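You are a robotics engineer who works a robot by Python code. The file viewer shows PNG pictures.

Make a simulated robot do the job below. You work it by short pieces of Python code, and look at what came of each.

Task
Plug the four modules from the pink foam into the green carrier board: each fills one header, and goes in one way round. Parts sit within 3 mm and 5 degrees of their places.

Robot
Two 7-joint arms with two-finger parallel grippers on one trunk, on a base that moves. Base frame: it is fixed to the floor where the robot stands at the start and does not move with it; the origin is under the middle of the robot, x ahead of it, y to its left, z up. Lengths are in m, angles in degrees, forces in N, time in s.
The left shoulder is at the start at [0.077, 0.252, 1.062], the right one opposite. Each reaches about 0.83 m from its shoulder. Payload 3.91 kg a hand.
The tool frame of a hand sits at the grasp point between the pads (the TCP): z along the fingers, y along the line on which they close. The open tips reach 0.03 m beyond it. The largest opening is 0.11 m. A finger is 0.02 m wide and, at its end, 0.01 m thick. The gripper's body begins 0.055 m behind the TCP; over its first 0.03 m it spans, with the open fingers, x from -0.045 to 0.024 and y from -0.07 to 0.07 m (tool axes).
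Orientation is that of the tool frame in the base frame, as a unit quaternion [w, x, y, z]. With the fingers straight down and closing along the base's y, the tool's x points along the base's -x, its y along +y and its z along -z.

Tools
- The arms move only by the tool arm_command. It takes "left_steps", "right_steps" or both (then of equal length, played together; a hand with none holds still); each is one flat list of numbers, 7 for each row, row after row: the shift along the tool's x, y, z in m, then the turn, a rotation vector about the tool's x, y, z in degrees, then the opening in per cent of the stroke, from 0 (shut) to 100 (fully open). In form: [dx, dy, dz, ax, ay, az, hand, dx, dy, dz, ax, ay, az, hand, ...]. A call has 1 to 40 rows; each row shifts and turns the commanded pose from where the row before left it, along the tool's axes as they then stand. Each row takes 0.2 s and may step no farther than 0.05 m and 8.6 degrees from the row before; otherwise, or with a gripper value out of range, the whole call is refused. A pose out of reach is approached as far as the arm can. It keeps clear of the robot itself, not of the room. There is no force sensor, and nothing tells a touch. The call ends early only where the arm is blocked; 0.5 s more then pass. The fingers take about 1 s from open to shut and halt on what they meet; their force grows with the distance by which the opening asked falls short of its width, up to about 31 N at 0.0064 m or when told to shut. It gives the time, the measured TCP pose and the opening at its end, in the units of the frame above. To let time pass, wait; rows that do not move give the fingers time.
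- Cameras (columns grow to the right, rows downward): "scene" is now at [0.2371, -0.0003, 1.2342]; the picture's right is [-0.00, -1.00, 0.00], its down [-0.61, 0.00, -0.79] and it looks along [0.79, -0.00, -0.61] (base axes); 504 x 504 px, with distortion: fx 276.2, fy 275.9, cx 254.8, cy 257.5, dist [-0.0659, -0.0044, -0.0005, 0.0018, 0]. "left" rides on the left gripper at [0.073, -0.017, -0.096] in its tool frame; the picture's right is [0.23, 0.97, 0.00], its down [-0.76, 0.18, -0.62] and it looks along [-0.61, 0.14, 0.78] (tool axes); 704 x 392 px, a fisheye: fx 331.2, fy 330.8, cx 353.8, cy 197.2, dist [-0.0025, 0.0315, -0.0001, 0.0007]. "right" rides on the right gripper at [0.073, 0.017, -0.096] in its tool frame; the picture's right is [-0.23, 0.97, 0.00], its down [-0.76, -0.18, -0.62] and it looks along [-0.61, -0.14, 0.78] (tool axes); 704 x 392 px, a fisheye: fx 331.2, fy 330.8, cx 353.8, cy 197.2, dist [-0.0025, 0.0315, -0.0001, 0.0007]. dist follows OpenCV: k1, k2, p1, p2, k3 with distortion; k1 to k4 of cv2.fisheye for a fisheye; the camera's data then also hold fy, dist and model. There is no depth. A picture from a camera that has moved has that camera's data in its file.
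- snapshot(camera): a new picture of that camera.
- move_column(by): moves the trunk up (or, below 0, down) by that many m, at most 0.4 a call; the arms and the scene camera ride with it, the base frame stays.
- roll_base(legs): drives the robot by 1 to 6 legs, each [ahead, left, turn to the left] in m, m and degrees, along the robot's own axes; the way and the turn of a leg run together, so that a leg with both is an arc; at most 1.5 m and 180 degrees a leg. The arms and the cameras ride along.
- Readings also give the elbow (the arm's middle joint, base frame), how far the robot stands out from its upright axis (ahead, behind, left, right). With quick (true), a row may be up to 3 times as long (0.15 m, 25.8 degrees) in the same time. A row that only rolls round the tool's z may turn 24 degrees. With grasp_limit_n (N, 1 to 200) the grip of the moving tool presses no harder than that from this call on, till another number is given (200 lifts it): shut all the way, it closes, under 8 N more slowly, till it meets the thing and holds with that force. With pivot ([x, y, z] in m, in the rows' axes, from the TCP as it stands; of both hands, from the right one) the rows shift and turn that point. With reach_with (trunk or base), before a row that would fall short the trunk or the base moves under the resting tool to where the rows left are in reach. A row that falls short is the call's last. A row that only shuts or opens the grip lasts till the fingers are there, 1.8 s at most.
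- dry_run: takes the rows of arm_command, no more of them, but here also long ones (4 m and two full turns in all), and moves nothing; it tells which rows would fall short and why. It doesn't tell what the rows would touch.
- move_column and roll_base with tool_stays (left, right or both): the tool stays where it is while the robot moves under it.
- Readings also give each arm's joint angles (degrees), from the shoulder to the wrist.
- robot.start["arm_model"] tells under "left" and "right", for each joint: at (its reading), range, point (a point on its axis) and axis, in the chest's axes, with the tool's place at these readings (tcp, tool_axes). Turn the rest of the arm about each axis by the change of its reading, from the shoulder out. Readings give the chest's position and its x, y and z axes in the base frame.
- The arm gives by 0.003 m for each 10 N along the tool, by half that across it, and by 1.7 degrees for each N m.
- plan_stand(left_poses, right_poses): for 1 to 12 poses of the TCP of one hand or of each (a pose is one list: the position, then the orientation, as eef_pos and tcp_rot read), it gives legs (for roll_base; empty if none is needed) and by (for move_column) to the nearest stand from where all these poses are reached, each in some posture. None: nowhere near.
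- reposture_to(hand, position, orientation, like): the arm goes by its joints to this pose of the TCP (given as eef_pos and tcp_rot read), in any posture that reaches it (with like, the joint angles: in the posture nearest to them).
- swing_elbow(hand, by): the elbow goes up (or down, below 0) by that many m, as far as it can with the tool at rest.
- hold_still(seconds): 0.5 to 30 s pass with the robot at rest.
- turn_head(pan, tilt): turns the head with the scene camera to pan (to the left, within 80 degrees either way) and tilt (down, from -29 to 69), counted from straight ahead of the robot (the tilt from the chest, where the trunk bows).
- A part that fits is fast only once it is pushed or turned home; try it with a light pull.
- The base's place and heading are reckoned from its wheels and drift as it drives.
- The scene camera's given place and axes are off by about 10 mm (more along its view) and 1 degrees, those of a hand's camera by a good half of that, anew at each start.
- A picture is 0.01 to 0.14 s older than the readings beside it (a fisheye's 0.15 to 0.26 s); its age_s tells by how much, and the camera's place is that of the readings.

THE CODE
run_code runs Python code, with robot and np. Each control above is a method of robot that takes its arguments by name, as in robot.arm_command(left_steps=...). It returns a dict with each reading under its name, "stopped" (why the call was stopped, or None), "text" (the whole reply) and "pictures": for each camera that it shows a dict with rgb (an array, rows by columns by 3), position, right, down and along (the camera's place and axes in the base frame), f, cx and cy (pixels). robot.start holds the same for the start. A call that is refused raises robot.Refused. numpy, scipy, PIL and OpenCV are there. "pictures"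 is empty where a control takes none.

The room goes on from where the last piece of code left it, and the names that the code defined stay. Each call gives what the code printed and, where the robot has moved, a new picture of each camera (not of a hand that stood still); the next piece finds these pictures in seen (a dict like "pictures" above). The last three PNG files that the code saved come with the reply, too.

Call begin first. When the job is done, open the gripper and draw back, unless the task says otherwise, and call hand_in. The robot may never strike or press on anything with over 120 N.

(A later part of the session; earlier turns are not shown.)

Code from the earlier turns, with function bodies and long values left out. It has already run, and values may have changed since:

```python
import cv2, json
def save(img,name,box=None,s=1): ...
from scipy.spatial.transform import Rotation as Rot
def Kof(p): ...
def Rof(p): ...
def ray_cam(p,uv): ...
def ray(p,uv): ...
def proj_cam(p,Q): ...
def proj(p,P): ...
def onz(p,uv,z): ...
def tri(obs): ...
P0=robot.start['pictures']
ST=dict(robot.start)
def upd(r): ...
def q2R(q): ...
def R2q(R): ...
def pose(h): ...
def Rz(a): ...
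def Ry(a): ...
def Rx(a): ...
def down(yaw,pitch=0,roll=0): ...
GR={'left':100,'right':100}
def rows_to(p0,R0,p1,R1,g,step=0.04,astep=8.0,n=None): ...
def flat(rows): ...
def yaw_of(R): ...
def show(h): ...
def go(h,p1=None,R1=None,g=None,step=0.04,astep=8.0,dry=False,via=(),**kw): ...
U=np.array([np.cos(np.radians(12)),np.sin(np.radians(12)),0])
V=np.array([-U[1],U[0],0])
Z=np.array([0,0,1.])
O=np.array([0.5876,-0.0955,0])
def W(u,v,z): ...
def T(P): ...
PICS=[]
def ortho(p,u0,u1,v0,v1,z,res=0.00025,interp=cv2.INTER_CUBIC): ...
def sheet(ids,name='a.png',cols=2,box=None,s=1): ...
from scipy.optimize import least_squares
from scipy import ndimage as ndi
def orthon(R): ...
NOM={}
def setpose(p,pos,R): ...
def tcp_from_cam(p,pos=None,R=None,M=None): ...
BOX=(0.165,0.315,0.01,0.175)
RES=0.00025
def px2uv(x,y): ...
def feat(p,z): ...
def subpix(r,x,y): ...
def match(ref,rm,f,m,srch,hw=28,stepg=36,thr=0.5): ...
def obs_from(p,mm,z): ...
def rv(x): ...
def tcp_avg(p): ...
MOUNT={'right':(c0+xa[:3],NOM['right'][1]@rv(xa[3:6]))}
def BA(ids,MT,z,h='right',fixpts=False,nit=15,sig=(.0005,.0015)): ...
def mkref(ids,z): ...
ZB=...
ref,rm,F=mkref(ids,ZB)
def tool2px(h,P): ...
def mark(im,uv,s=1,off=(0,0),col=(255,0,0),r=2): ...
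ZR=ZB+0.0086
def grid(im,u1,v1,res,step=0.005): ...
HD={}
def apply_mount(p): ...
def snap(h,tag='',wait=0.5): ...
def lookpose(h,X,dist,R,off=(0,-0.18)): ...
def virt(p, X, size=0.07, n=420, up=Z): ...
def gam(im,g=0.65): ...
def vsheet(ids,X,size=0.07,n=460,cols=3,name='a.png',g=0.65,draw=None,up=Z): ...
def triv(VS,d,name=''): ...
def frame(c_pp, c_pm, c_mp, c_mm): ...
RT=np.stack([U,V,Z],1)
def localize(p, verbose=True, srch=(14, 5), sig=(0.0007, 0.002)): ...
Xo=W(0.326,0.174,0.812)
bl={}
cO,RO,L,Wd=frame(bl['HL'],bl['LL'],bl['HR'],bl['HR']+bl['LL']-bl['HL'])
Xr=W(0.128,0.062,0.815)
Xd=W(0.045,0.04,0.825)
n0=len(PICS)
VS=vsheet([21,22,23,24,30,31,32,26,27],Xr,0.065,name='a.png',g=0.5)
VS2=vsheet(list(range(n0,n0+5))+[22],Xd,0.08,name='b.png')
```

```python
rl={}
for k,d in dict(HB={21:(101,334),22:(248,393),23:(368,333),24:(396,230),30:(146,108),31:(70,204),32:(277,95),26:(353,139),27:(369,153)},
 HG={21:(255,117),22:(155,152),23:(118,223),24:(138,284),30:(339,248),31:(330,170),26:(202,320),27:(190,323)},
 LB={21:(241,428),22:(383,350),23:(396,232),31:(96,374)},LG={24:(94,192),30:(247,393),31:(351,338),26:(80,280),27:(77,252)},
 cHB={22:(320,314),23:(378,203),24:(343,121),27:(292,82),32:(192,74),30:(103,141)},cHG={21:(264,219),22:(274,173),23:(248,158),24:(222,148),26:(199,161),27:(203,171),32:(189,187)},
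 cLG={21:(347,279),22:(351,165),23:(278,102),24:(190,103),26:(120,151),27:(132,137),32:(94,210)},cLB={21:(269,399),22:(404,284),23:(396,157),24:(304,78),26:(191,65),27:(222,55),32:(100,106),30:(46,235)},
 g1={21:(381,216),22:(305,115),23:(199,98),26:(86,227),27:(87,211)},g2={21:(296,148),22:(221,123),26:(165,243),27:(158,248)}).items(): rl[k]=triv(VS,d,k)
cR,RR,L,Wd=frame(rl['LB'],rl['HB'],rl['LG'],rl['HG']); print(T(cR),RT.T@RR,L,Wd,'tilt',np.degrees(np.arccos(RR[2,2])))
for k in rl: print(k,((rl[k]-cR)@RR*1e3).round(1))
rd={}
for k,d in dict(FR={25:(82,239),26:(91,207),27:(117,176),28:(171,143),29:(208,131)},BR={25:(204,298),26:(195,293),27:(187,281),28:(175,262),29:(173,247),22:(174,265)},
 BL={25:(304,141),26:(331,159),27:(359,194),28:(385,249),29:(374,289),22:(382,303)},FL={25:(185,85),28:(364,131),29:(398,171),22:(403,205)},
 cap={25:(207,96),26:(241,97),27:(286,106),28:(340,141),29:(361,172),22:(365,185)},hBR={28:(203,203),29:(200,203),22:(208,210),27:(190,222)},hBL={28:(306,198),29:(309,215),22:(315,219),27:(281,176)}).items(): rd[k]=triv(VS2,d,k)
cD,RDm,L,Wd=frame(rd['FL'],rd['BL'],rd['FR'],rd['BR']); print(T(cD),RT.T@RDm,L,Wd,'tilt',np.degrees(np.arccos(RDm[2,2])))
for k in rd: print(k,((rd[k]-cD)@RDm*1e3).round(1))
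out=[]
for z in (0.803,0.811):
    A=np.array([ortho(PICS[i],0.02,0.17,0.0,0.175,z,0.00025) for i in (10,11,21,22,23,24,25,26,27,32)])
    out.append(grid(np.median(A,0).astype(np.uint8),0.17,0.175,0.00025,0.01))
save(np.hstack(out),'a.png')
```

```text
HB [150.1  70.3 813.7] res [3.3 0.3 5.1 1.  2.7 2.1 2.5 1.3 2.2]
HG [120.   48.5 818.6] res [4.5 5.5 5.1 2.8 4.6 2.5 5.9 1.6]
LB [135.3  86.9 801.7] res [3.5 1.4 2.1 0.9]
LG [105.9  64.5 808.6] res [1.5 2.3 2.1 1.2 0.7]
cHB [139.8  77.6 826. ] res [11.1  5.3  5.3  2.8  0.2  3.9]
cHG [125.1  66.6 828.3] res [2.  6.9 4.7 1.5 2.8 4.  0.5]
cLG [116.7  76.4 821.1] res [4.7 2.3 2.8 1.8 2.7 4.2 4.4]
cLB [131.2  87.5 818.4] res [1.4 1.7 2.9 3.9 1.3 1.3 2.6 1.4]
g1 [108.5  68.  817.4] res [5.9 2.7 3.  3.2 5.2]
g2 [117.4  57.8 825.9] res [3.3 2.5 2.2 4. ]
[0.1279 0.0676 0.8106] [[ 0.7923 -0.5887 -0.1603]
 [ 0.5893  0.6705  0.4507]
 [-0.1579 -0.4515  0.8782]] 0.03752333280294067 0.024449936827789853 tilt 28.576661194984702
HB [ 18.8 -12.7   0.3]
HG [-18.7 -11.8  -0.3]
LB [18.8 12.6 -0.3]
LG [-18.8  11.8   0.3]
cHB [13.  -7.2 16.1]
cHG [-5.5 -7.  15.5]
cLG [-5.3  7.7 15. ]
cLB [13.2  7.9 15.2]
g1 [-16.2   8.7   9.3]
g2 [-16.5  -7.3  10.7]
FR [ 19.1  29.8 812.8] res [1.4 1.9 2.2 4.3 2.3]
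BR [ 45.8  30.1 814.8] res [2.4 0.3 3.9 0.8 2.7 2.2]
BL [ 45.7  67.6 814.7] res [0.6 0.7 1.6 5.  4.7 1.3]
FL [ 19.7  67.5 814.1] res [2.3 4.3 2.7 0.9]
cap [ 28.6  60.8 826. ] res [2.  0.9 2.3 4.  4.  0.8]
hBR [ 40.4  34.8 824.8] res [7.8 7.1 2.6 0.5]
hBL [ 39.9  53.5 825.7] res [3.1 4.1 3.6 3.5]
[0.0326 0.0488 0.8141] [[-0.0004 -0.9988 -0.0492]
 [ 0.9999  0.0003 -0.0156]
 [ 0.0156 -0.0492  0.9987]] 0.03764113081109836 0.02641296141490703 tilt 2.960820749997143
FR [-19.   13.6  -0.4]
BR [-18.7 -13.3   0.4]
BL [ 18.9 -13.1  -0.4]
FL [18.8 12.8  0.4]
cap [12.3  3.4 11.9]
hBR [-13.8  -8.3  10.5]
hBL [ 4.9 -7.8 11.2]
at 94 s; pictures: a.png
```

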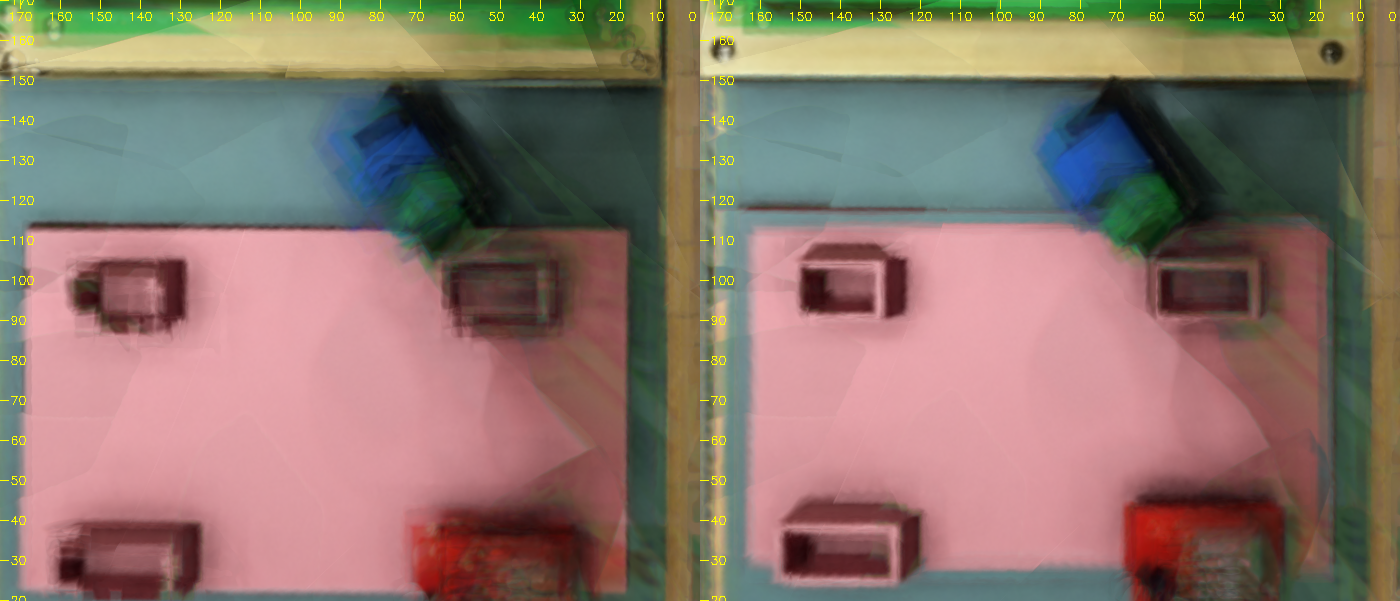

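```python
import time; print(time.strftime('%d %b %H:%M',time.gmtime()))
class Short(Exception): pass
def go(h,p1=None,R1=None,g=None,step=0.04,astep=8.0,dry=False,via=(),check=True,quiet=False,**kw):
    p0,R0=pose(h)
    p1=p0 if p1 is None else np.array(p1,float); R1=R0 if R1 is None else R1
    gg=GR[h] if g is None else g
    rows=[]
    for (pv,Rv) in list(via)+[(p1,R1)]:
        pv=np.array(pv,float)
        rows+=rows_to(p0,R0,pv,Rv,gg,step,astep); p0,R0=pv,Rv
    if dry or check:
        r=robot.dry_run(**{h+'_steps':flat(rows[:40])})
        if dry: print(r['text']); return r
        if 'every row is in reach' not in r['text']: raise Short(r['text'])
    GR[h]=gg
    for i in range(0,len(rows),40):
        r=upd(robot.arm_command(**{h+'_steps':flat(rows[i:i+40])},**kw))
        if r.get('stopped'): break
    p,R=pose(h)
    e=np.linalg.norm(p-p1); ea=np.degrees(Rot.from_matrix(R.T@R1).magnitude())
    if not quiet: print(h,'t',ST['time'],'uvz',(T(p)*1e3).round(1),'yaw %.1f'%yaw_of(R),'err',((p-p1)@RT*1e3).round(1),'%.2f'%ea,'open',ST[h+'_opening'],'q',ST[h+'_joint angles'])
    if e>0.006 or ea>2.5 or r.get('stopped'): print(r['text']); raise Short('off')
    return r
go('right',W(0.15,0.03,0.96),down(12))
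go('right',W(0.15,-0.16,0.97),down(12))
pl=P0['left']; tl=(np.array(robot.start['left_eef_pos']),q2R(robot.start['left_tcp_rot']))
Mr=NOM['right'][1]; Ml=np.diag([1,-1,1])@Mr@np.diag([-1,1,1]); print(Ml, tl[1].T@Rof(pl))
NOM['left']=(np.array([0.073,-0.017,-0.096]),Ml); MOUNT['left']=NOM['left']
Xb=W(0.235,0.095,0.823)
n0=len(PICS)
for yaw,pit,rol,d in [(-15,0,0,0.21),(-60,0,0,0.20),(-78,-25,0,0.22),(-110,0,0,0.20)]:
    R=down(yaw,pit,rol); P=lookpose('left',Xb,d,R,off=(0,-0.25)); P[2]=max(P[2],0.91)
    go('left',P,R); p=snap('left','board')
sheet(range(n0,len(PICS)))
```

```text
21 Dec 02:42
right t 95.9 uvz [150.4  29.  959.4] yaw 11.7 err [ 0.4 -1.  -0.6] 0.32 open 0.1101 q [128.4, 47.9, -96.5, 128.1, -83.8, 86.6, -100.3]
right t 97.5 uvz [ 149.1 -160.   968.3] yaw 11.9 err [-0.9  0.  -1.7] 0.13 open 0.1101 q [130.1, 78.8, -97.0, 125.0, -85.1, 92.7, -134.1]
[[ 0.2282 -0.761  -0.6073]
 [ 0.9736  0.1782  0.1425]
 [-0.0002 -0.6238  0.7816]] [[ 0.2271 -0.7618 -0.6066]
 [ 0.9739  0.1792  0.1393]
 [ 0.0026 -0.6224  0.7827]]
left t 100.0 uvz [222.4  98.1 918.1] yaw -14.9 err [-0.6  0.3  0.1] 0.13 open 0.11 q [117.4, -6.1, -93.1, 75.8, -89.5, 86.9, -124.8]
pic 33 left board
left t 102.1 uvz [231.7 100.8 910. ] yaw -60.3 err [ 1.1 -1.1  0. ] 0.26 open 0.11 q [116.7, -6.1, -93.3, 74.2, -90.1, 86.7, -171.6]
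pic 34 left board
Traceback (most recent call last):
  File "code28", line 34, in <module>
    go('left',P,R); p=snap('left','board')
    ~~^^^^^^^^^^^^
  File "code28", line 15, in go
    if 'every row is in reach' not in r['text']: raise Short(r['text'])
                                                 ^^^^^^^^^^^^^^^^^^^^^^
Short: left hand would fall short: row 1, 2, 3, 4 (row 1: joint 7 at its end (1 is at the shoulder); short by 0.006 m and 4.0 degrees; another posture of the arm reaches the last pose; with reach_with the robot looks for a place from which the rows are in reach)
at 103 s; pictures: scene, right, left
```

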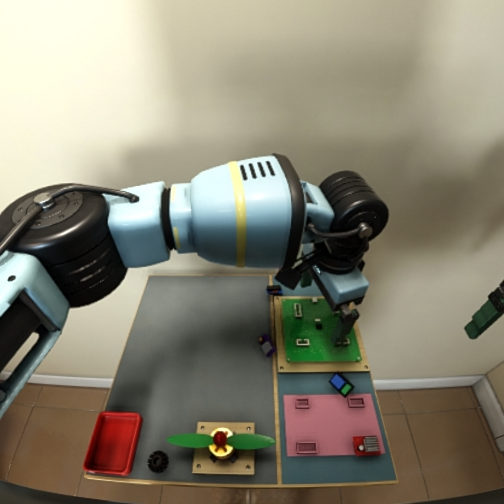

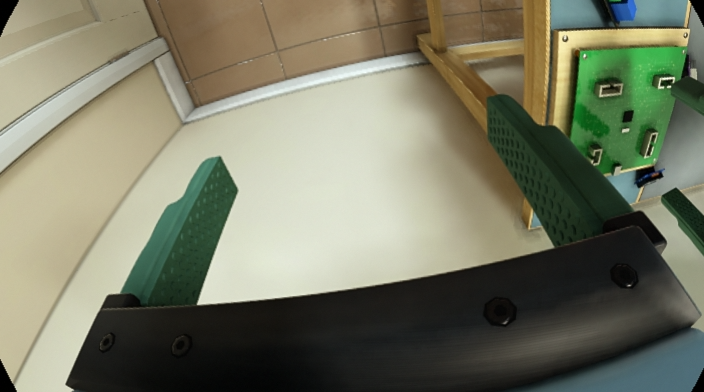

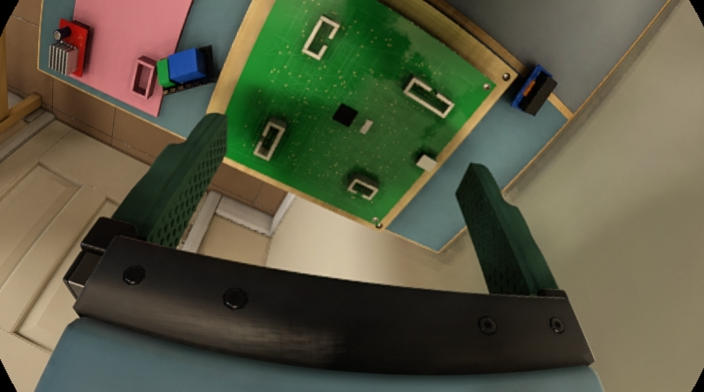

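```python
for yaw,pit,rol,d in [(-25,-22,0,0.23),(12,0,22,0.23),(12,0,-20,0.23),(60,0,0,0.2),(105,15,0,0.2)]:
    R=down(yaw,pit,rol); P=lookpose('left',Xb,d,R,off=(0,-0.25)); P[2]=max(P[2],0.915)
    try:
        go('left',P,R); p=snap('left','board')
    except Short as e: print(e)
lids=list(range(33,len(PICS)))
_feat=feat
def feat(p,z):
    im=ortho(p,*BOX,z,RES).astype(np.float32)
    g=cv2.GaussianBlur(im,(0,0),2.5)
    k=1.12 if p['cam']=='right' else 1.05
    green=(g[...,1]>k*g[...,0])&(g[...,1]>1.12*g[...,2])&(g[...,1]>35)
    L=np.log(im[...,0]*0.7+im[...,1]*0.3+15)
    f=cv2.GaussianBlur(L,(0,0),1.5)-cv2.GaussianBlur(L,(0,0),4.5)
    m=ndi.binary_erosion(green,iterations=8)
    fm=np.ones(p['rgb'].shape[:2],np.uint8)*255
    h=p['cam']; o=p['open'][h]/2
    for sg in(-1,1):
        pts=tool2px(h,[(x,sg*(o+y),zz) for x in(-.012,.012) for y,zz in((-.001,.03),(.011,.03),(-.001,-.05),(.019,-.05),(.019,-.005))])
        cv2.fillConvexPoly(fm,cv2.convexHull(pts.astype(np.int32)),0)
    q=dict(p);q['rgb']=fm
    m&=ndi.binary_erosion(ortho(q,*BOX,z,RES,cv2.INTER_NEAREST)>0,iterations=3,border_value=1)
    return (np.clip(f,-0.08,0.08)*m).astype(np.float32),m
MTL={i:match(ref,rm,*feat(PICS[i],ZB),50,hw=28,stepg=32,thr=0.55) for i in lids}
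for i in lids:
    mm=MTL[i]; d=mm[:,2:4]-mm[:,:2]; MTL[i]=mm[np.linalg.norm(d-np.median(d,0),axis=1)<16]; print(i,len(mm),len(MTL[i]),np.median(d,0))
x=BA(lids,MTL,ZB,h='left',fixpts=True,sig=(.0007,.002))
MTL={i:match(ref,rm,*feat(PICS[i],ZB),6,hw=24,stepg=32) for i in lids}
x=BA(lids,MTL,ZB,h='left',fixpts=True,sig=(.0007,.002))
sheet(lids)
```

```text
left t 104.2 uvz [183.1 127.1 921.2] yaw -25.1 err [-0.2 -0.7  0.8] 0.11 open 0.11 q [116.7, 7.3, -94.0, 108.5, -112.6, 77.2, -112.6]
pic 35 left board
left t 106.4 uvz [216.  134.9 928.3] yaw 12.4 err [ 1.   2.  -1.5] 0.41 open 0.11 q [109.4, 12.7, -83.8, 97.2, -95.5, 73.4, -95.9]
pic 36 left board
left hand would fall short: row 5, 6 (row 5: the arm would meet the robot's body; short by 0.01 m and 5.0 degrees; no clear posture reaches the last pose from here; it does with the base 0.0 m ahead and -0.1 to the left; it does with the tool turned by [-29.0, -6.0, 0.0] degrees about the base axes; with reach_with the robot looks for a place from which the rows are in reach)
left t 108.7 uvz [231.7  87.9 914.1] yaw 60.3 err [ 0.6  0.2 -0.9] 0.34 open 0.11 q [114.1, -8.4, -89.3, 71.6, -93.8, 90.4, -51.5]
pic 37 left board
left t 110.7 uvz [233.9 111.7 916.7] yaw 105.1 err [-2.3  2.   1.7] 0.19 open 0.11 q [109.0, 4.2, -84.0, 86.1, -97.7, 79.8, -5.6]
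pic 38 left board
33 164 162 [ 6.6362 -1.8195]
34 146 140 [9.5263 4.8089]
35 159 154 [ 8.1888 -0.3265]
36 171 170 [ 8.0472 -9.3695]
37 132 130 [  1.3404 -12.7933]
38 109 108 [-9.8372 -7.0856]
med px 0.1167756751904426 mount mm [ 3.0207  1.5703 -1.0283] sd [0.3078 0.3185 0.2977] deg [-0.2097 -0.0817  0.3181] sd [0.0532 0.0528 0.0485] z 0.8226135008341126 9.999999999656404e-09
[[ 0.16 -0.7   0.37  0.02 -0.08 -0.  ]
 [-0.21  0.29  0.38 -0.   -0.07 -0.04]
 [-0.04 -0.33  0.84 -0.02  0.02  0.01]
 [ 0.06 -0.12 -0.55 -0.02  0.05  0.  ]
 [-0.69  0.05  0.15  0.03  0.01  0.02]
 [-0.17 -0.51 -0.97 -0.04 -0.12 -0.01]]
med px 0.13025776985641313 mount mm [ 3.049   1.5403 -1.0437] sd [0.306  0.3158 0.2968] deg [-0.217  -0.0793  0.3304] sd [0.0522 0.0517 0.0482] z 0.8226135008340485 9.999999999655977e-09
[[ 0.14 -0.68  0.36  0.01 -0.1  -0.  ]
 [-0.23  0.28  0.4   0.01 -0.08 -0.03]
 [-0.01 -0.33  0.82 -0.02  0.02 -0.  ]
 [ 0.09 -0.13 -0.54 -0.01  0.07  0.01]
 [-0.75  0.09  0.19 -0.   -0.02  0.02]
 [-0.12 -0.53 -1.   -0.03 -0.09 -0.02]]
at 111 s; pictures: scene, left, a.png
```

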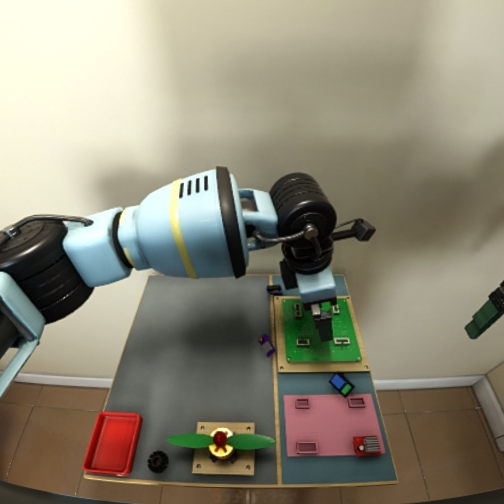

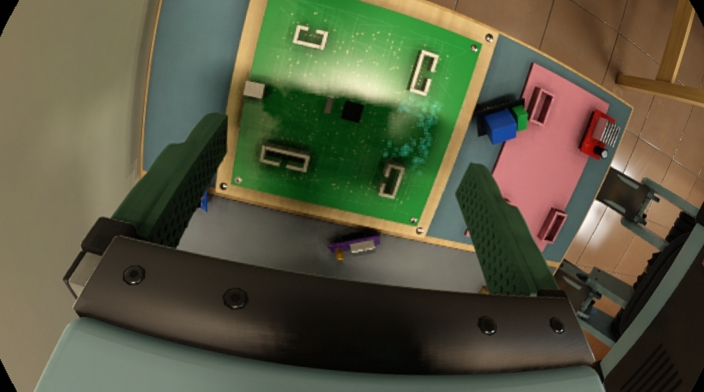

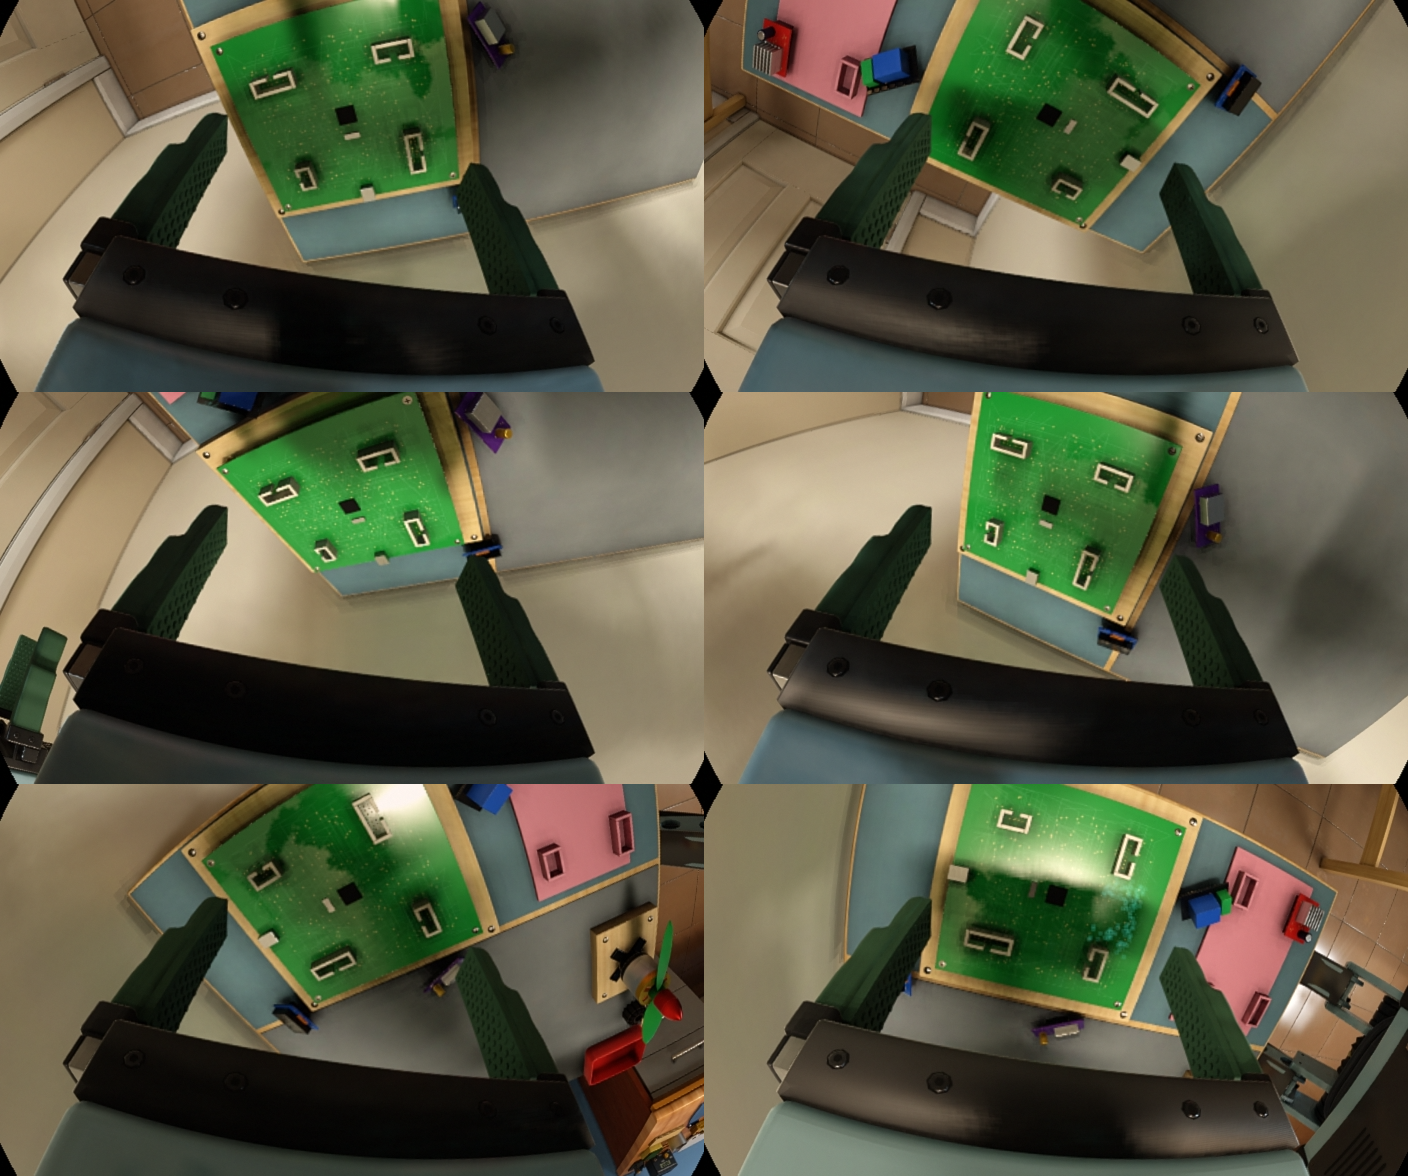

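```python
AM=robot.start['arm_model']
def fk(h,q,chest=None):
    m=AM[h]; R=np.eye(3); t=np.zeros(3); pts=[]
    for i in range(7):
        a=np.array(m['axis'][i]); a=a/np.linalg.norm(a); p=np.array(m['point'][i]); pts.append(R@p+t)
        Ri=rv(a*np.radians(q[i]-m['at'][i])); t=t+R@(p-Ri@p); R=R@Ri
    C=orthon(np.array(ST['chest axes']).T); c=np.array(ST['chest position'])
    return C@(R@np.array(m['tcp'])+t)+c, C@R@orthon(np.array(m['tool_axes']).T), np.array([C@p+c for p in pts])
def ik(h,p,R,q0=None):
    q0=np.array(ST[h+'_joint angles'] if q0 is None else q0,float); rg=np.array(AM[h]['range'])
    def f(q):
        a,B,_=fk(h,q); return np.r_[(a-p)*1000,np.degrees(Rot.from_matrix(B.T@R).as_rotvec())*3,(q-q0)*0.01]
    s=least_squares(f,np.clip(q0,rg[:,0]+.1,rg[:,1]-.1),bounds=(rg[:,0],rg[:,1])); return s.x,np.linalg.norm(s.fun[:6])
print(fk('left',ST['left_joint angles'])[0],ST['left_eef_pos'])
def obsR(az,dn):
    # tool z toward -v turned by az (deg, + toward +u), tilted down by dn; tool y up
    a=np.radians(az); d=np.radians(dn); z=(-V*np.cos(a)+U*np.sin(a))*np.cos(d)-Z*np.sin(d)
    x=np.cross(Z,z); x/=np.linalg.norm(x); return np.stack([x,np.cross(z,x),z],1)
def obspose(cam,az,dn):
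    R=obsR(az,dn); return cam-R@MOUNT['left'][0],R
def gpts(h,p,R):
    G=[(0,0,.03)]+[(x,y,z) for x in(-.045,.024) for y in(-.07,.07) for z in(-.055,-.1)]+[(.1,0,-.1),(0,0,-.19)]
    return p+np.array(G)@R.T
def inview(h,p,R,X):
    return tool2px(h,(np.atleast_2d(X)-p)@R)
HP={k:W(HD[k][0]/1e3,HD[k][1]/1e3,ZR) for k in HD}
Po,Ro=obspose(W(0.25,0.315,0.895),-3,10)
print(T(gpts('left',Po,Ro))); print(inview('left',Po,Ro,np.array(list(HP.values()))))
q=ST['left_joint angles']
path=[(W(0.22,0.25,0.97),down(150)),(W(0.2,0.28,0.97),down(192)),(Po+0.07*Z+0.03*V,obsR(-3,45)),(Po,Ro)]
for p,R in path:
    q,e=ik('left',p,R,q); print(q.round(0),round(e,2),T(fk('left',q)[2][[3,4,5]]).round(3).tolist())
go('left',Po,Ro,via=path[:-1],dry=True)
```

```text
[0.7947 0.062  0.9145] [0.7934, 0.0623, 0.9168]
[[0.1674 0.1914 0.8882]
 [0.1274 0.2894 0.834 ]
 [0.1298 0.3337 0.8418]
 [0.1262 0.2652 0.9719]
 [0.1285 0.3094 0.9797]
 [0.1964 0.2858 0.834 ]
 [0.1987 0.3301 0.8418]
 [0.1951 0.2616 0.9719]
 [0.1974 0.3058 0.9797]
 [0.2739 0.314  0.9107]
 [0.1787 0.4077 0.9264]]
[[305.5466 -86.8698]
 [338.7636 -74.6952]
 [286.25    33.3542]
 [319.8492  13.1925]]
[118.  20. -84. 102. -89.  96.  40.] 0.0 [[0.149, 0.549, 1.129], [0.192, 0.456, 1.139], [0.22, 0.25, 1.16]]
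[118.  26. -84. 109. -88.  95.  84.] 0.0 [[0.138, 0.581, 1.13], [0.178, 0.487, 1.14], [0.2, 0.28, 1.16]]
[ 97.  43. -71. 123. -86.  58.  70.] 0.0 [[0.075, 0.671, 1.042], [0.127, 0.584, 1.057], [0.176, 0.385, 1.098]]
[ 60.  38. -54. 112. -68.  41.  26.] 0.01 [[-0.011, 0.65, 0.9], [0.063, 0.579, 0.895], [0.179, 0.408, 0.926]]
every row is in reach
at 111 s; pictures: scene
```

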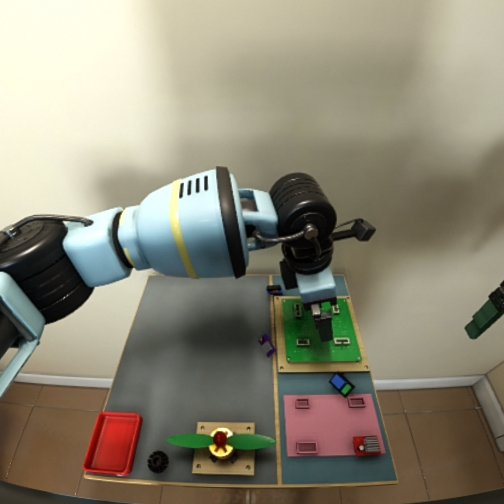

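```python
Po,Ro=obspose(W(0.31,0.31,0.90),6,12)
print(T(gpts('left',Po,Ro))); print(inview('left',Po,Ro,np.array(list(HP.values()))))
path=[(W(0.22,0.25,0.97),down(150)),(W(0.22,0.28,0.97),down(195)),(Po+0.08*Z+0.02*V,obsR(6,45))]
r=go('left',Po+0.05*Z,Ro,via=path,g=0)
print(T(fk('left',ST['left_joint angles'])[2]))
```

```text
[[0.2477 0.1753 0.8887]
 [0.1927 0.2677 0.8379]
 [0.1881 0.3115 0.8473]
 [0.1958 0.2388 0.9749]
 [0.1912 0.2826 0.9842]
 [0.2613 0.2749 0.8379]
 [0.2567 0.3187 0.8473]
 [0.2644 0.246  0.9749]
 [0.2598 0.2898 0.9842]
 [0.3339 0.3122 0.9157]
 [0.2252 0.3893 0.9344]]
[[276.0367  67.1158]
 [314.4874  51.4654]
 [261.9393 170.1228]
 [297.1841 132.3097]]
left t 116.3 uvz [244.4 204.3 943.7] yaw -162.2 err [-0.2 -0.1 -1.2] 0.52 open 0.0003 q [72.5, 34.2, -56.4, 105.8, -74.6, 36.2, 40.6]
[[-0.175   0.3948  1.1252]
 [-0.1748  0.4648  1.1252]
 [-0.1164  0.5207  1.0665]
 [ 0.0413  0.6303  0.9314]
 [ 0.1165  0.5605  0.936 ]
 [ 0.228   0.3895  0.9808]
 [ 0.2334  0.3359  0.9698]]
at 116 s; pictures: scene, left
```

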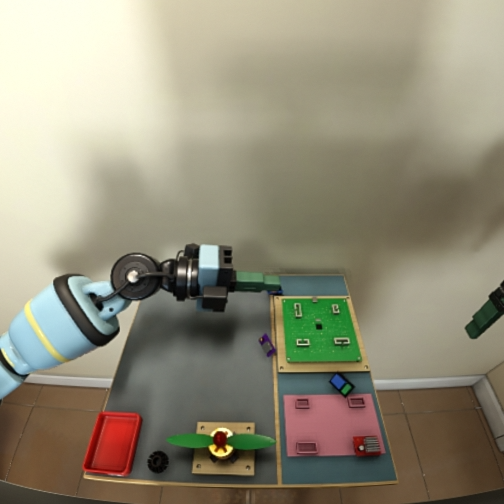

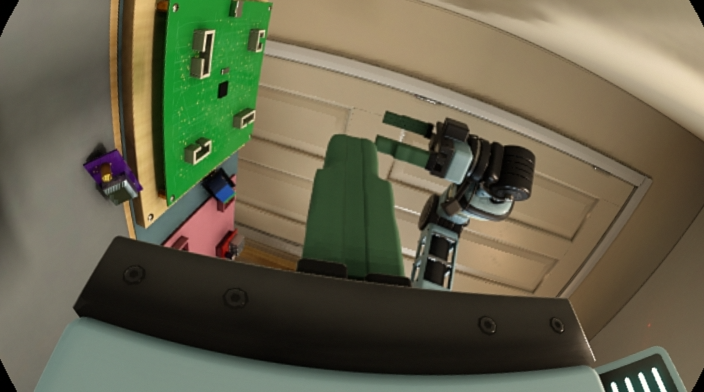

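```python
r=upd(robot.move_column(by=0.08)); print(r['text'])
for yaw in (12,):
    go('right',W(0.0326,0.0488,0.90),down(yaw),via=[(W(0.10,0.0,0.96),down(12))],dry=True)
    go('right',W(0.0326,0.0488,0.838),down(yaw),via=[(W(0.10,0.0,0.96),down(12)),(W(0.0326,0.0488,0.90),down(yaw))],dry=True)
```

```text
time: 117.8
left_eef_pos: [0.7856, 0.1544, 1.0208]
left_tcp_rot: [0.626, 0.764, 0.121, 0.096]
left_opening: 0.0003
left_joint angles: [64.0, 31.8, -57.1, 98.6, -69.0, 37.9, 33.8]
left_elbow: [0.4833, 0.5145, 1.0229]
right_eef_pos: [0.7692, -0.2205, 1.0482]
right_tcp_rot: [0.0, -0.109, 0.994, 0.001]
right_opening: 0.1101
right_joint angles: [83.6, 72.4, -57.7, 119.0, -91.5, 101.5, -136.2]
right_elbow: [0.5743, -0.4556, 1.1782]
trunk travel left (down, up): [-0.469, 0.046]
robot x, y, heading: [0.306, 0.0619, 12.0]
stands out: [0.576, 0.28, 0.484, 0.636]
chest position: [0.3254, 0.066, 1.2191]
chest axes: [[0.9339, 0.1946, -0.3001], [-0.204, 0.979, 0.0], [0.2938, 0.0612, 0.9539]]
head pan, tilt: [0.0, 45.0]
every row is in reach
every row is in reach
at 118 s; pictures: scene, right, left
```

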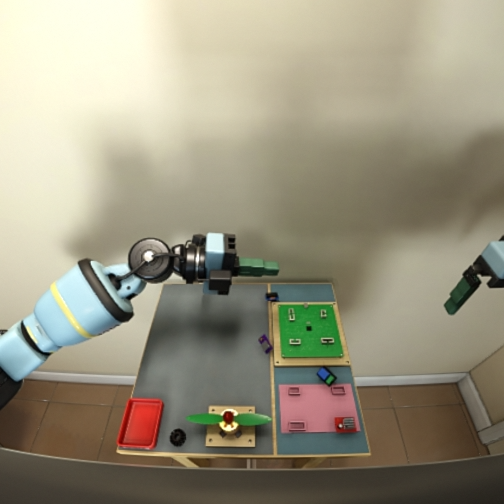

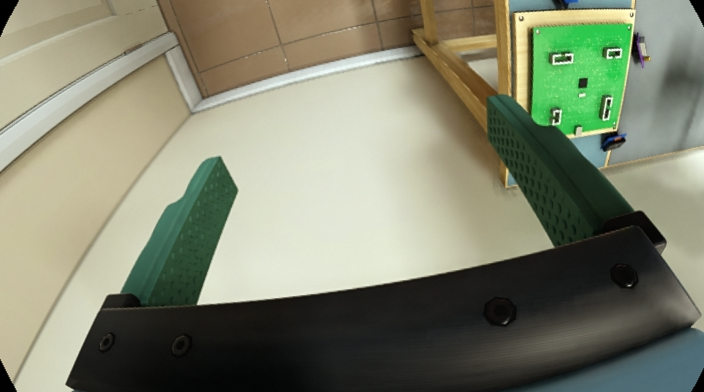

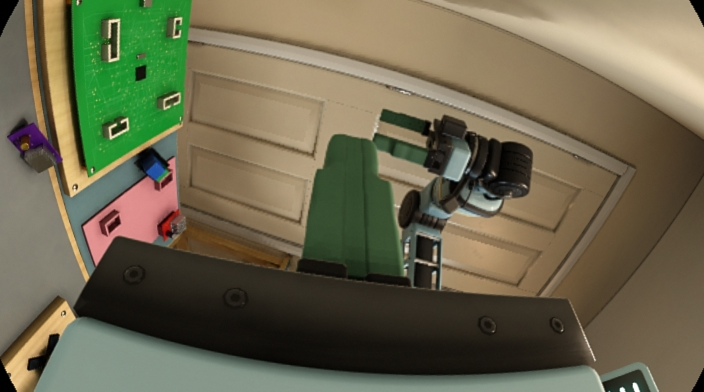

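```python
def grip(h,g,**kw):
    GR[h]=g; r=upd(robot.arm_command(**{h+'_steps':[0,0,0,0,0,0,float(g)]},**kw)); print(h,'opening',ST[h+'_opening']); return r
go('right',W(0.10,0.0,0.96),down(12),g=0)
grip('right',0); pa=snap('right','shut')
go('right',W(0.0326,0.0488,0.89),down(12),g=48)
grip('right',48); pb=snap('right','over red'); localize(pb)
def drawpts(im,p,P,s,off,col=(255,255,0),r=2): mark(im,proj(p,P),s,off,col,r)
def line3(im,p,P,s=1,off=(0,0),col=(0,255,255),closed=True,th=1):
    P=np.asarray(P); 
    if closed: P=np.vstack([P,P[:1]])
    Q=np.vstack([np.linspace(P[i],P[i+1],6) for i in range(len(P)-1)])
    uv=(proj(p,Q)-np.array(off)+.5)*s-.5
    cv2.polylines(im,[np.round(uv*16).astype(np.int32)],False,col,th,cv2.LINE_AA,4)
def crop(p,box,s,g=0.7): return gam(cv2.resize(p['rgb'][box[1]:box[3],box[0]:box[2]],None,fx=s,fy=s,interpolation=cv2.INTER_CUBIC),g).copy()
def tcp_of(p):
    return tcp_from_cam(p,p['position'],Rof(p),MOUNT[p['cam']])
box=(250,40,460,230);ims=[]
for p in (pa,pb):
    im=crop(p,box,4); o=p['open']['right']/2
    mark(im,tool2px('right',[(x,y,0.028) for x in(-.01,.01) for y in(-o,o,-o-.01,o+.01)]),4,box[:2]); ims.append(im)
line3(ims[1],pb,[rd[k] for k in('FR','BR','BL','FL')],4,box[:2])
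save(np.hstack(ims),'a.png')
```

```text
right t 119.3 uvz [ 97.4   1.  962.6] yaw 11.9 err [-2.6  1.   2.6] 0.26 open 0.0 q [75.8, 51.8, -67.2, 132.8, -106.1, 100.8, -104.7]
right opening 0.0
pic 39 right shut
right t 121.2 uvz [ 33.4  48.5 888.6] yaw 11.6 err [ 0.8 -0.3 -1.4] 0.48 open 0.0528 q [65.8, 45.2, -77.1, 137.8, -122.4, 98.5, -93.1]
right opening 0.0528
pic 40 right over red
  loc 40 too few 0
at 122 s; pictures: scene, right, a.png
```

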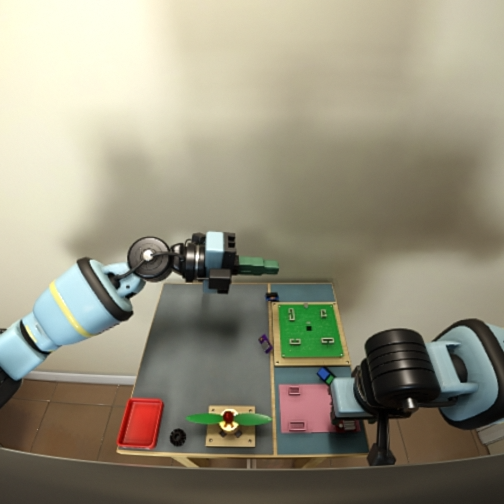

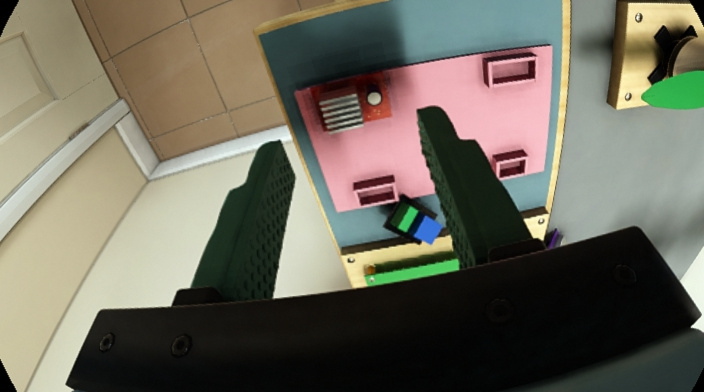

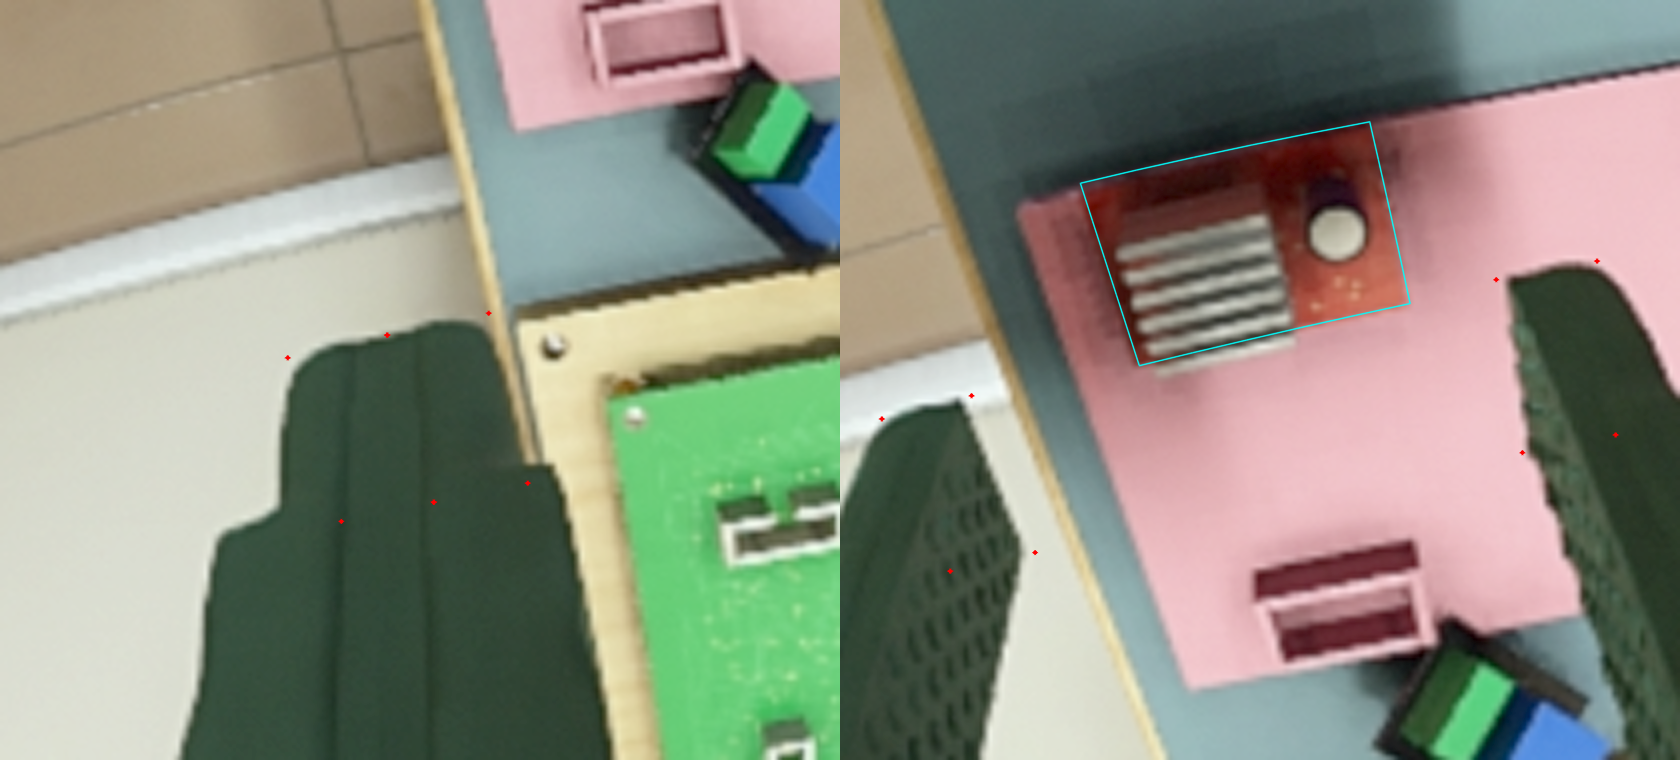

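```python
def servo(h,p,P1,R1,g=None,step=0.02,astep=5,n=None,**kw):
    # move from the pose estimated in picture p to (P1,R1)
    t,R=tcp_of(p); gg=GR[h] if g is None else g
    rows=rows_to(t,R,np.asarray(P1,float),R1,gg,step,astep,n); GR[h]=gg
    r=upd(robot.arm_command(**{h+'_steps':flat(rows)},**kw))
    a,B=pose(h); print(h,'t',ST['time'],'uvz',(T(a)*1e3).round(1),'yaw %.1f'%yaw_of(B),'err',((a-P1)@RT*1e3).round(1),'%.2f'%np.degrees(Rot.from_matrix(B.T@R1).magnitude()),'open',ST[h+'_opening'])
    if r.get('stopped') or 'out of reach' in r['text'] or 'block' in r['text']: print(r['text'])
    return r
Rg=down(12); Pg=W(0.0328,0.0488,0.8385)
servo('right',pb,Pg+0.012*Z,Rg); p=snap('right','near red')
t,R=tcp_of(p); print(T(t),yaw_of(R),R[:,2])
box=(250,40,460,230); im=crop(p,box,4); line3(im,p,[rd[k] for k in('FR','BR','BL','FL')],4,box[:2])
servo('right',p,Pg,Rg); p=snap('right','at red')
t,R=tcp_of(p); print(T(t),yaw_of(R),R[:,2])
im2=crop(p,box,4); line3(im2,p,[rd[k] for k in('FR','BR','BL','FL')],4,box[:2])
save(np.hstack([im,im2]),'a.png')
```

```text
right t 122.9 uvz [ 34.   48.2 851. ] yaw 12.4 err [ 1.2 -0.6  0.5] 0.48 open 0.0528
pic 41 right near red
[0.0343 0.0476 0.8509] 12.453340896928063 [ 0.0031 -0.0037 -1.    ]
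right t 123.9 uvz [ 32.7  49.2 839.7] yaw 11.8 err [-0.1  0.4  1.2] 0.37 open 0.0528
pic 42 right at red
[0.0331 0.0495 0.8397] 11.936657903953277 [ 0.0023  0.0048 -1.    ]
at 124 s; pictures: scene, right, a.png
```

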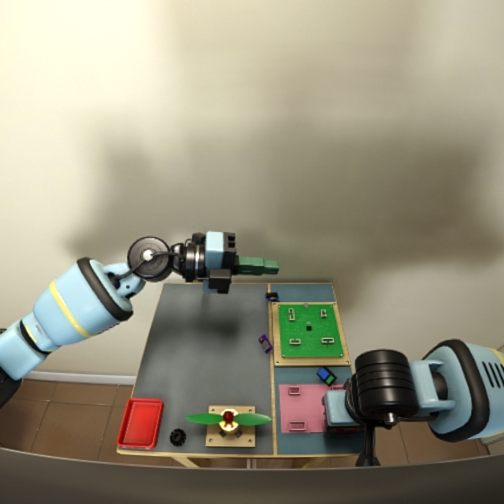

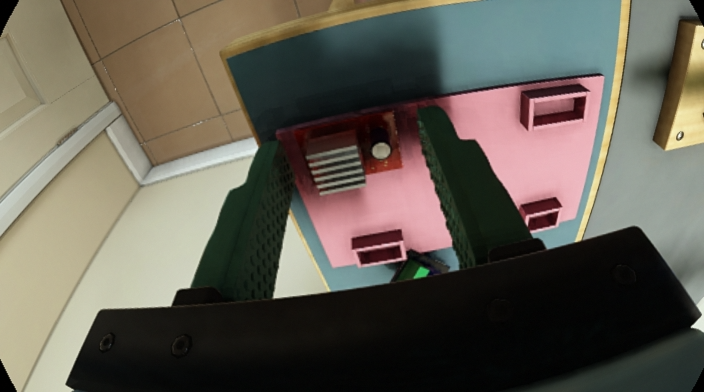

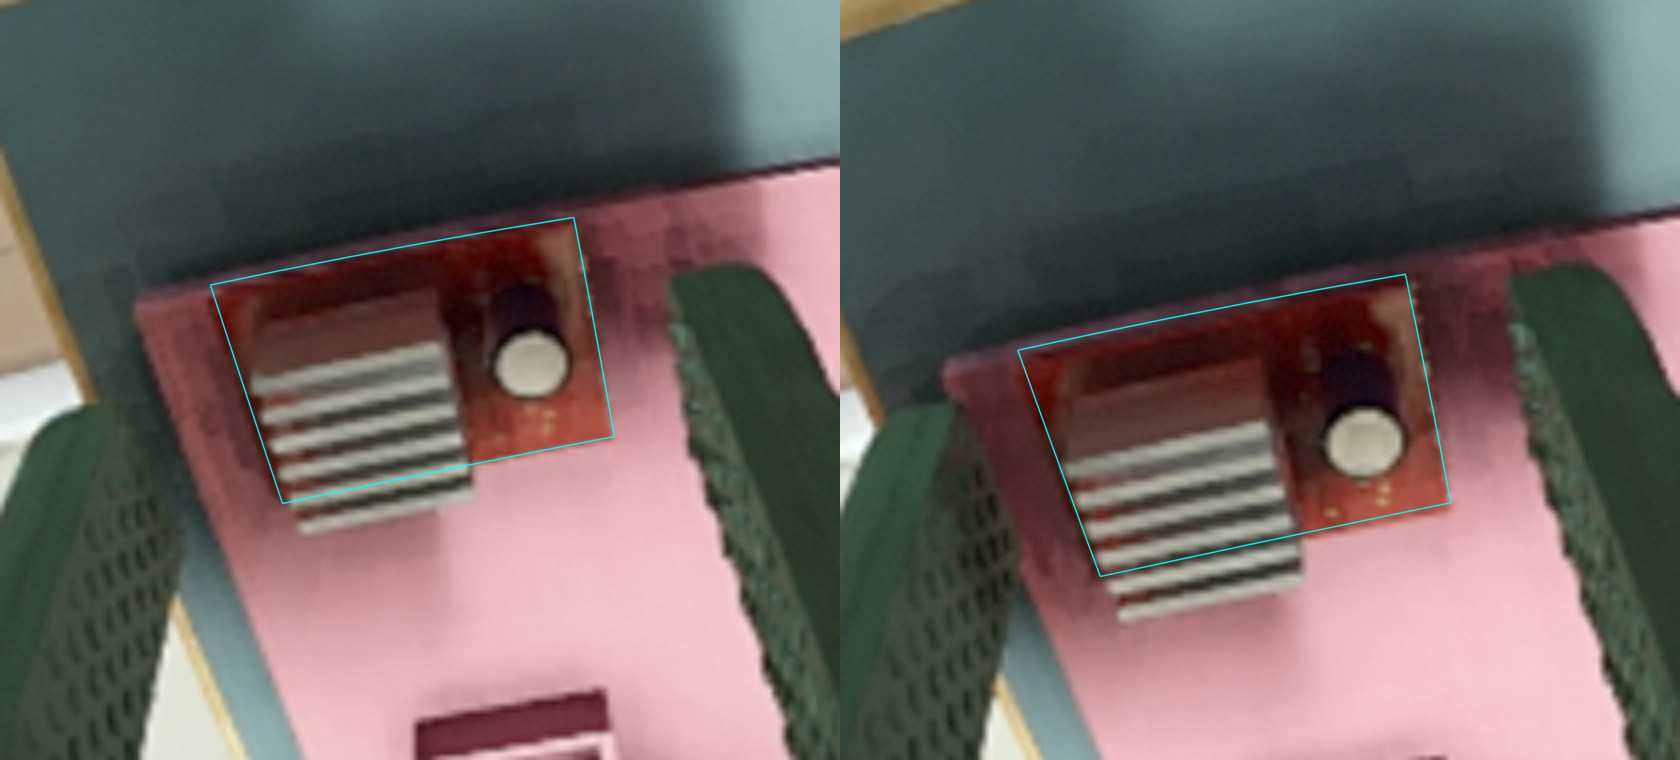

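```python
def rel(h,d=(0,0,0),rot=None,n=1,g=None,**kw):
    # shift in world axes / turn (world rotvec, deg) relative to the commanded pose
    _,R=pose(h); R1=R if rot is None else rv(np.radians(rot))@R
    gg=GR[h] if g is None else g; GR[h]=gg
    r=upd(robot.arm_command(**{h+'_steps':flat(rows_to(np.zeros(3),R,np.array(d,float),R1,gg,n=n))},**kw))
    a,B=pose(h); print(h,'t',ST['time'],'uvz',(T(a)*1e3).round(1),'yaw %.1f'%yaw_of(B),'open',ST[h+'_opening'])
    if r.get('stopped') or 'out of reach' in r['text'] or 'block' in r['text']: print(r['text'])
    return r
rel('right',-0.001*Z)
r=grip('right',0,grasp_limit_n=7); upd(robot.hold_still(seconds=0.8)); print(ST['right_opening'])
r=grip('right',0,grasp_limit_n=200); print(r['text'])
p1=snap('right','red gripped')
rel('right',0.012*Z,n=3); p2=snap('right','red lifted')
save(np.hstack([crop(p1,box,4),crop(p2,box,4)]),'a.png')
```

```text
right t 125.0 uvz [ 33.2  49.1 837.8] yaw 11.8 open 0.0528
right opening 0.0376
0.0376
right opening 0.0369
time: 128.1
left_eef_pos: [0.7855, 0.153, 1.0224]
left_tcp_rot: [0.625, 0.765, 0.12, 0.097]
left_opening: 0.0003
left_joint angles: [64.1, 31.8, -57.1, 98.7, -69.2, 37.8, 34.0]
left_elbow: [0.4833, 0.5145, 1.0229]
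right_eef_pos: [0.6099, -0.0406, 0.8377]
right_tcp_rot: [0.001, -0.103, 0.995, 0.002]
right_opening: 0.0369
right_joint angles: [61.4, 45.0, -81.3, 132.4, -130.4, 92.6, -96.3]
right_elbow: [0.6172, -0.3467, 1.0338]
right joints allow a turn about the tool's z of: [290.0, -110.0]
trunk travel left (down, up): [-0.469, 0.046]
robot x, y, heading: [0.3059, 0.0619, 12.0]
stands out: [0.576, 0.28, 0.484, 0.534]
chest position: [0.3252, 0.066, 1.2191]
chest axes: [[0.9339, 0.1946, -0.2998], [-0.204, 0.979, 0.0], [0.2935, 0.0611, 0.954]]
head pan, tilt: [0.0, 45.0]
pic 43 right red gripped
right t 129.5 uvz [ 31.9  49.6 851.3] yaw 11.9 open 0.0369
pic 44 right red lifted
at 130 s; pictures: scene, right, a.png
```

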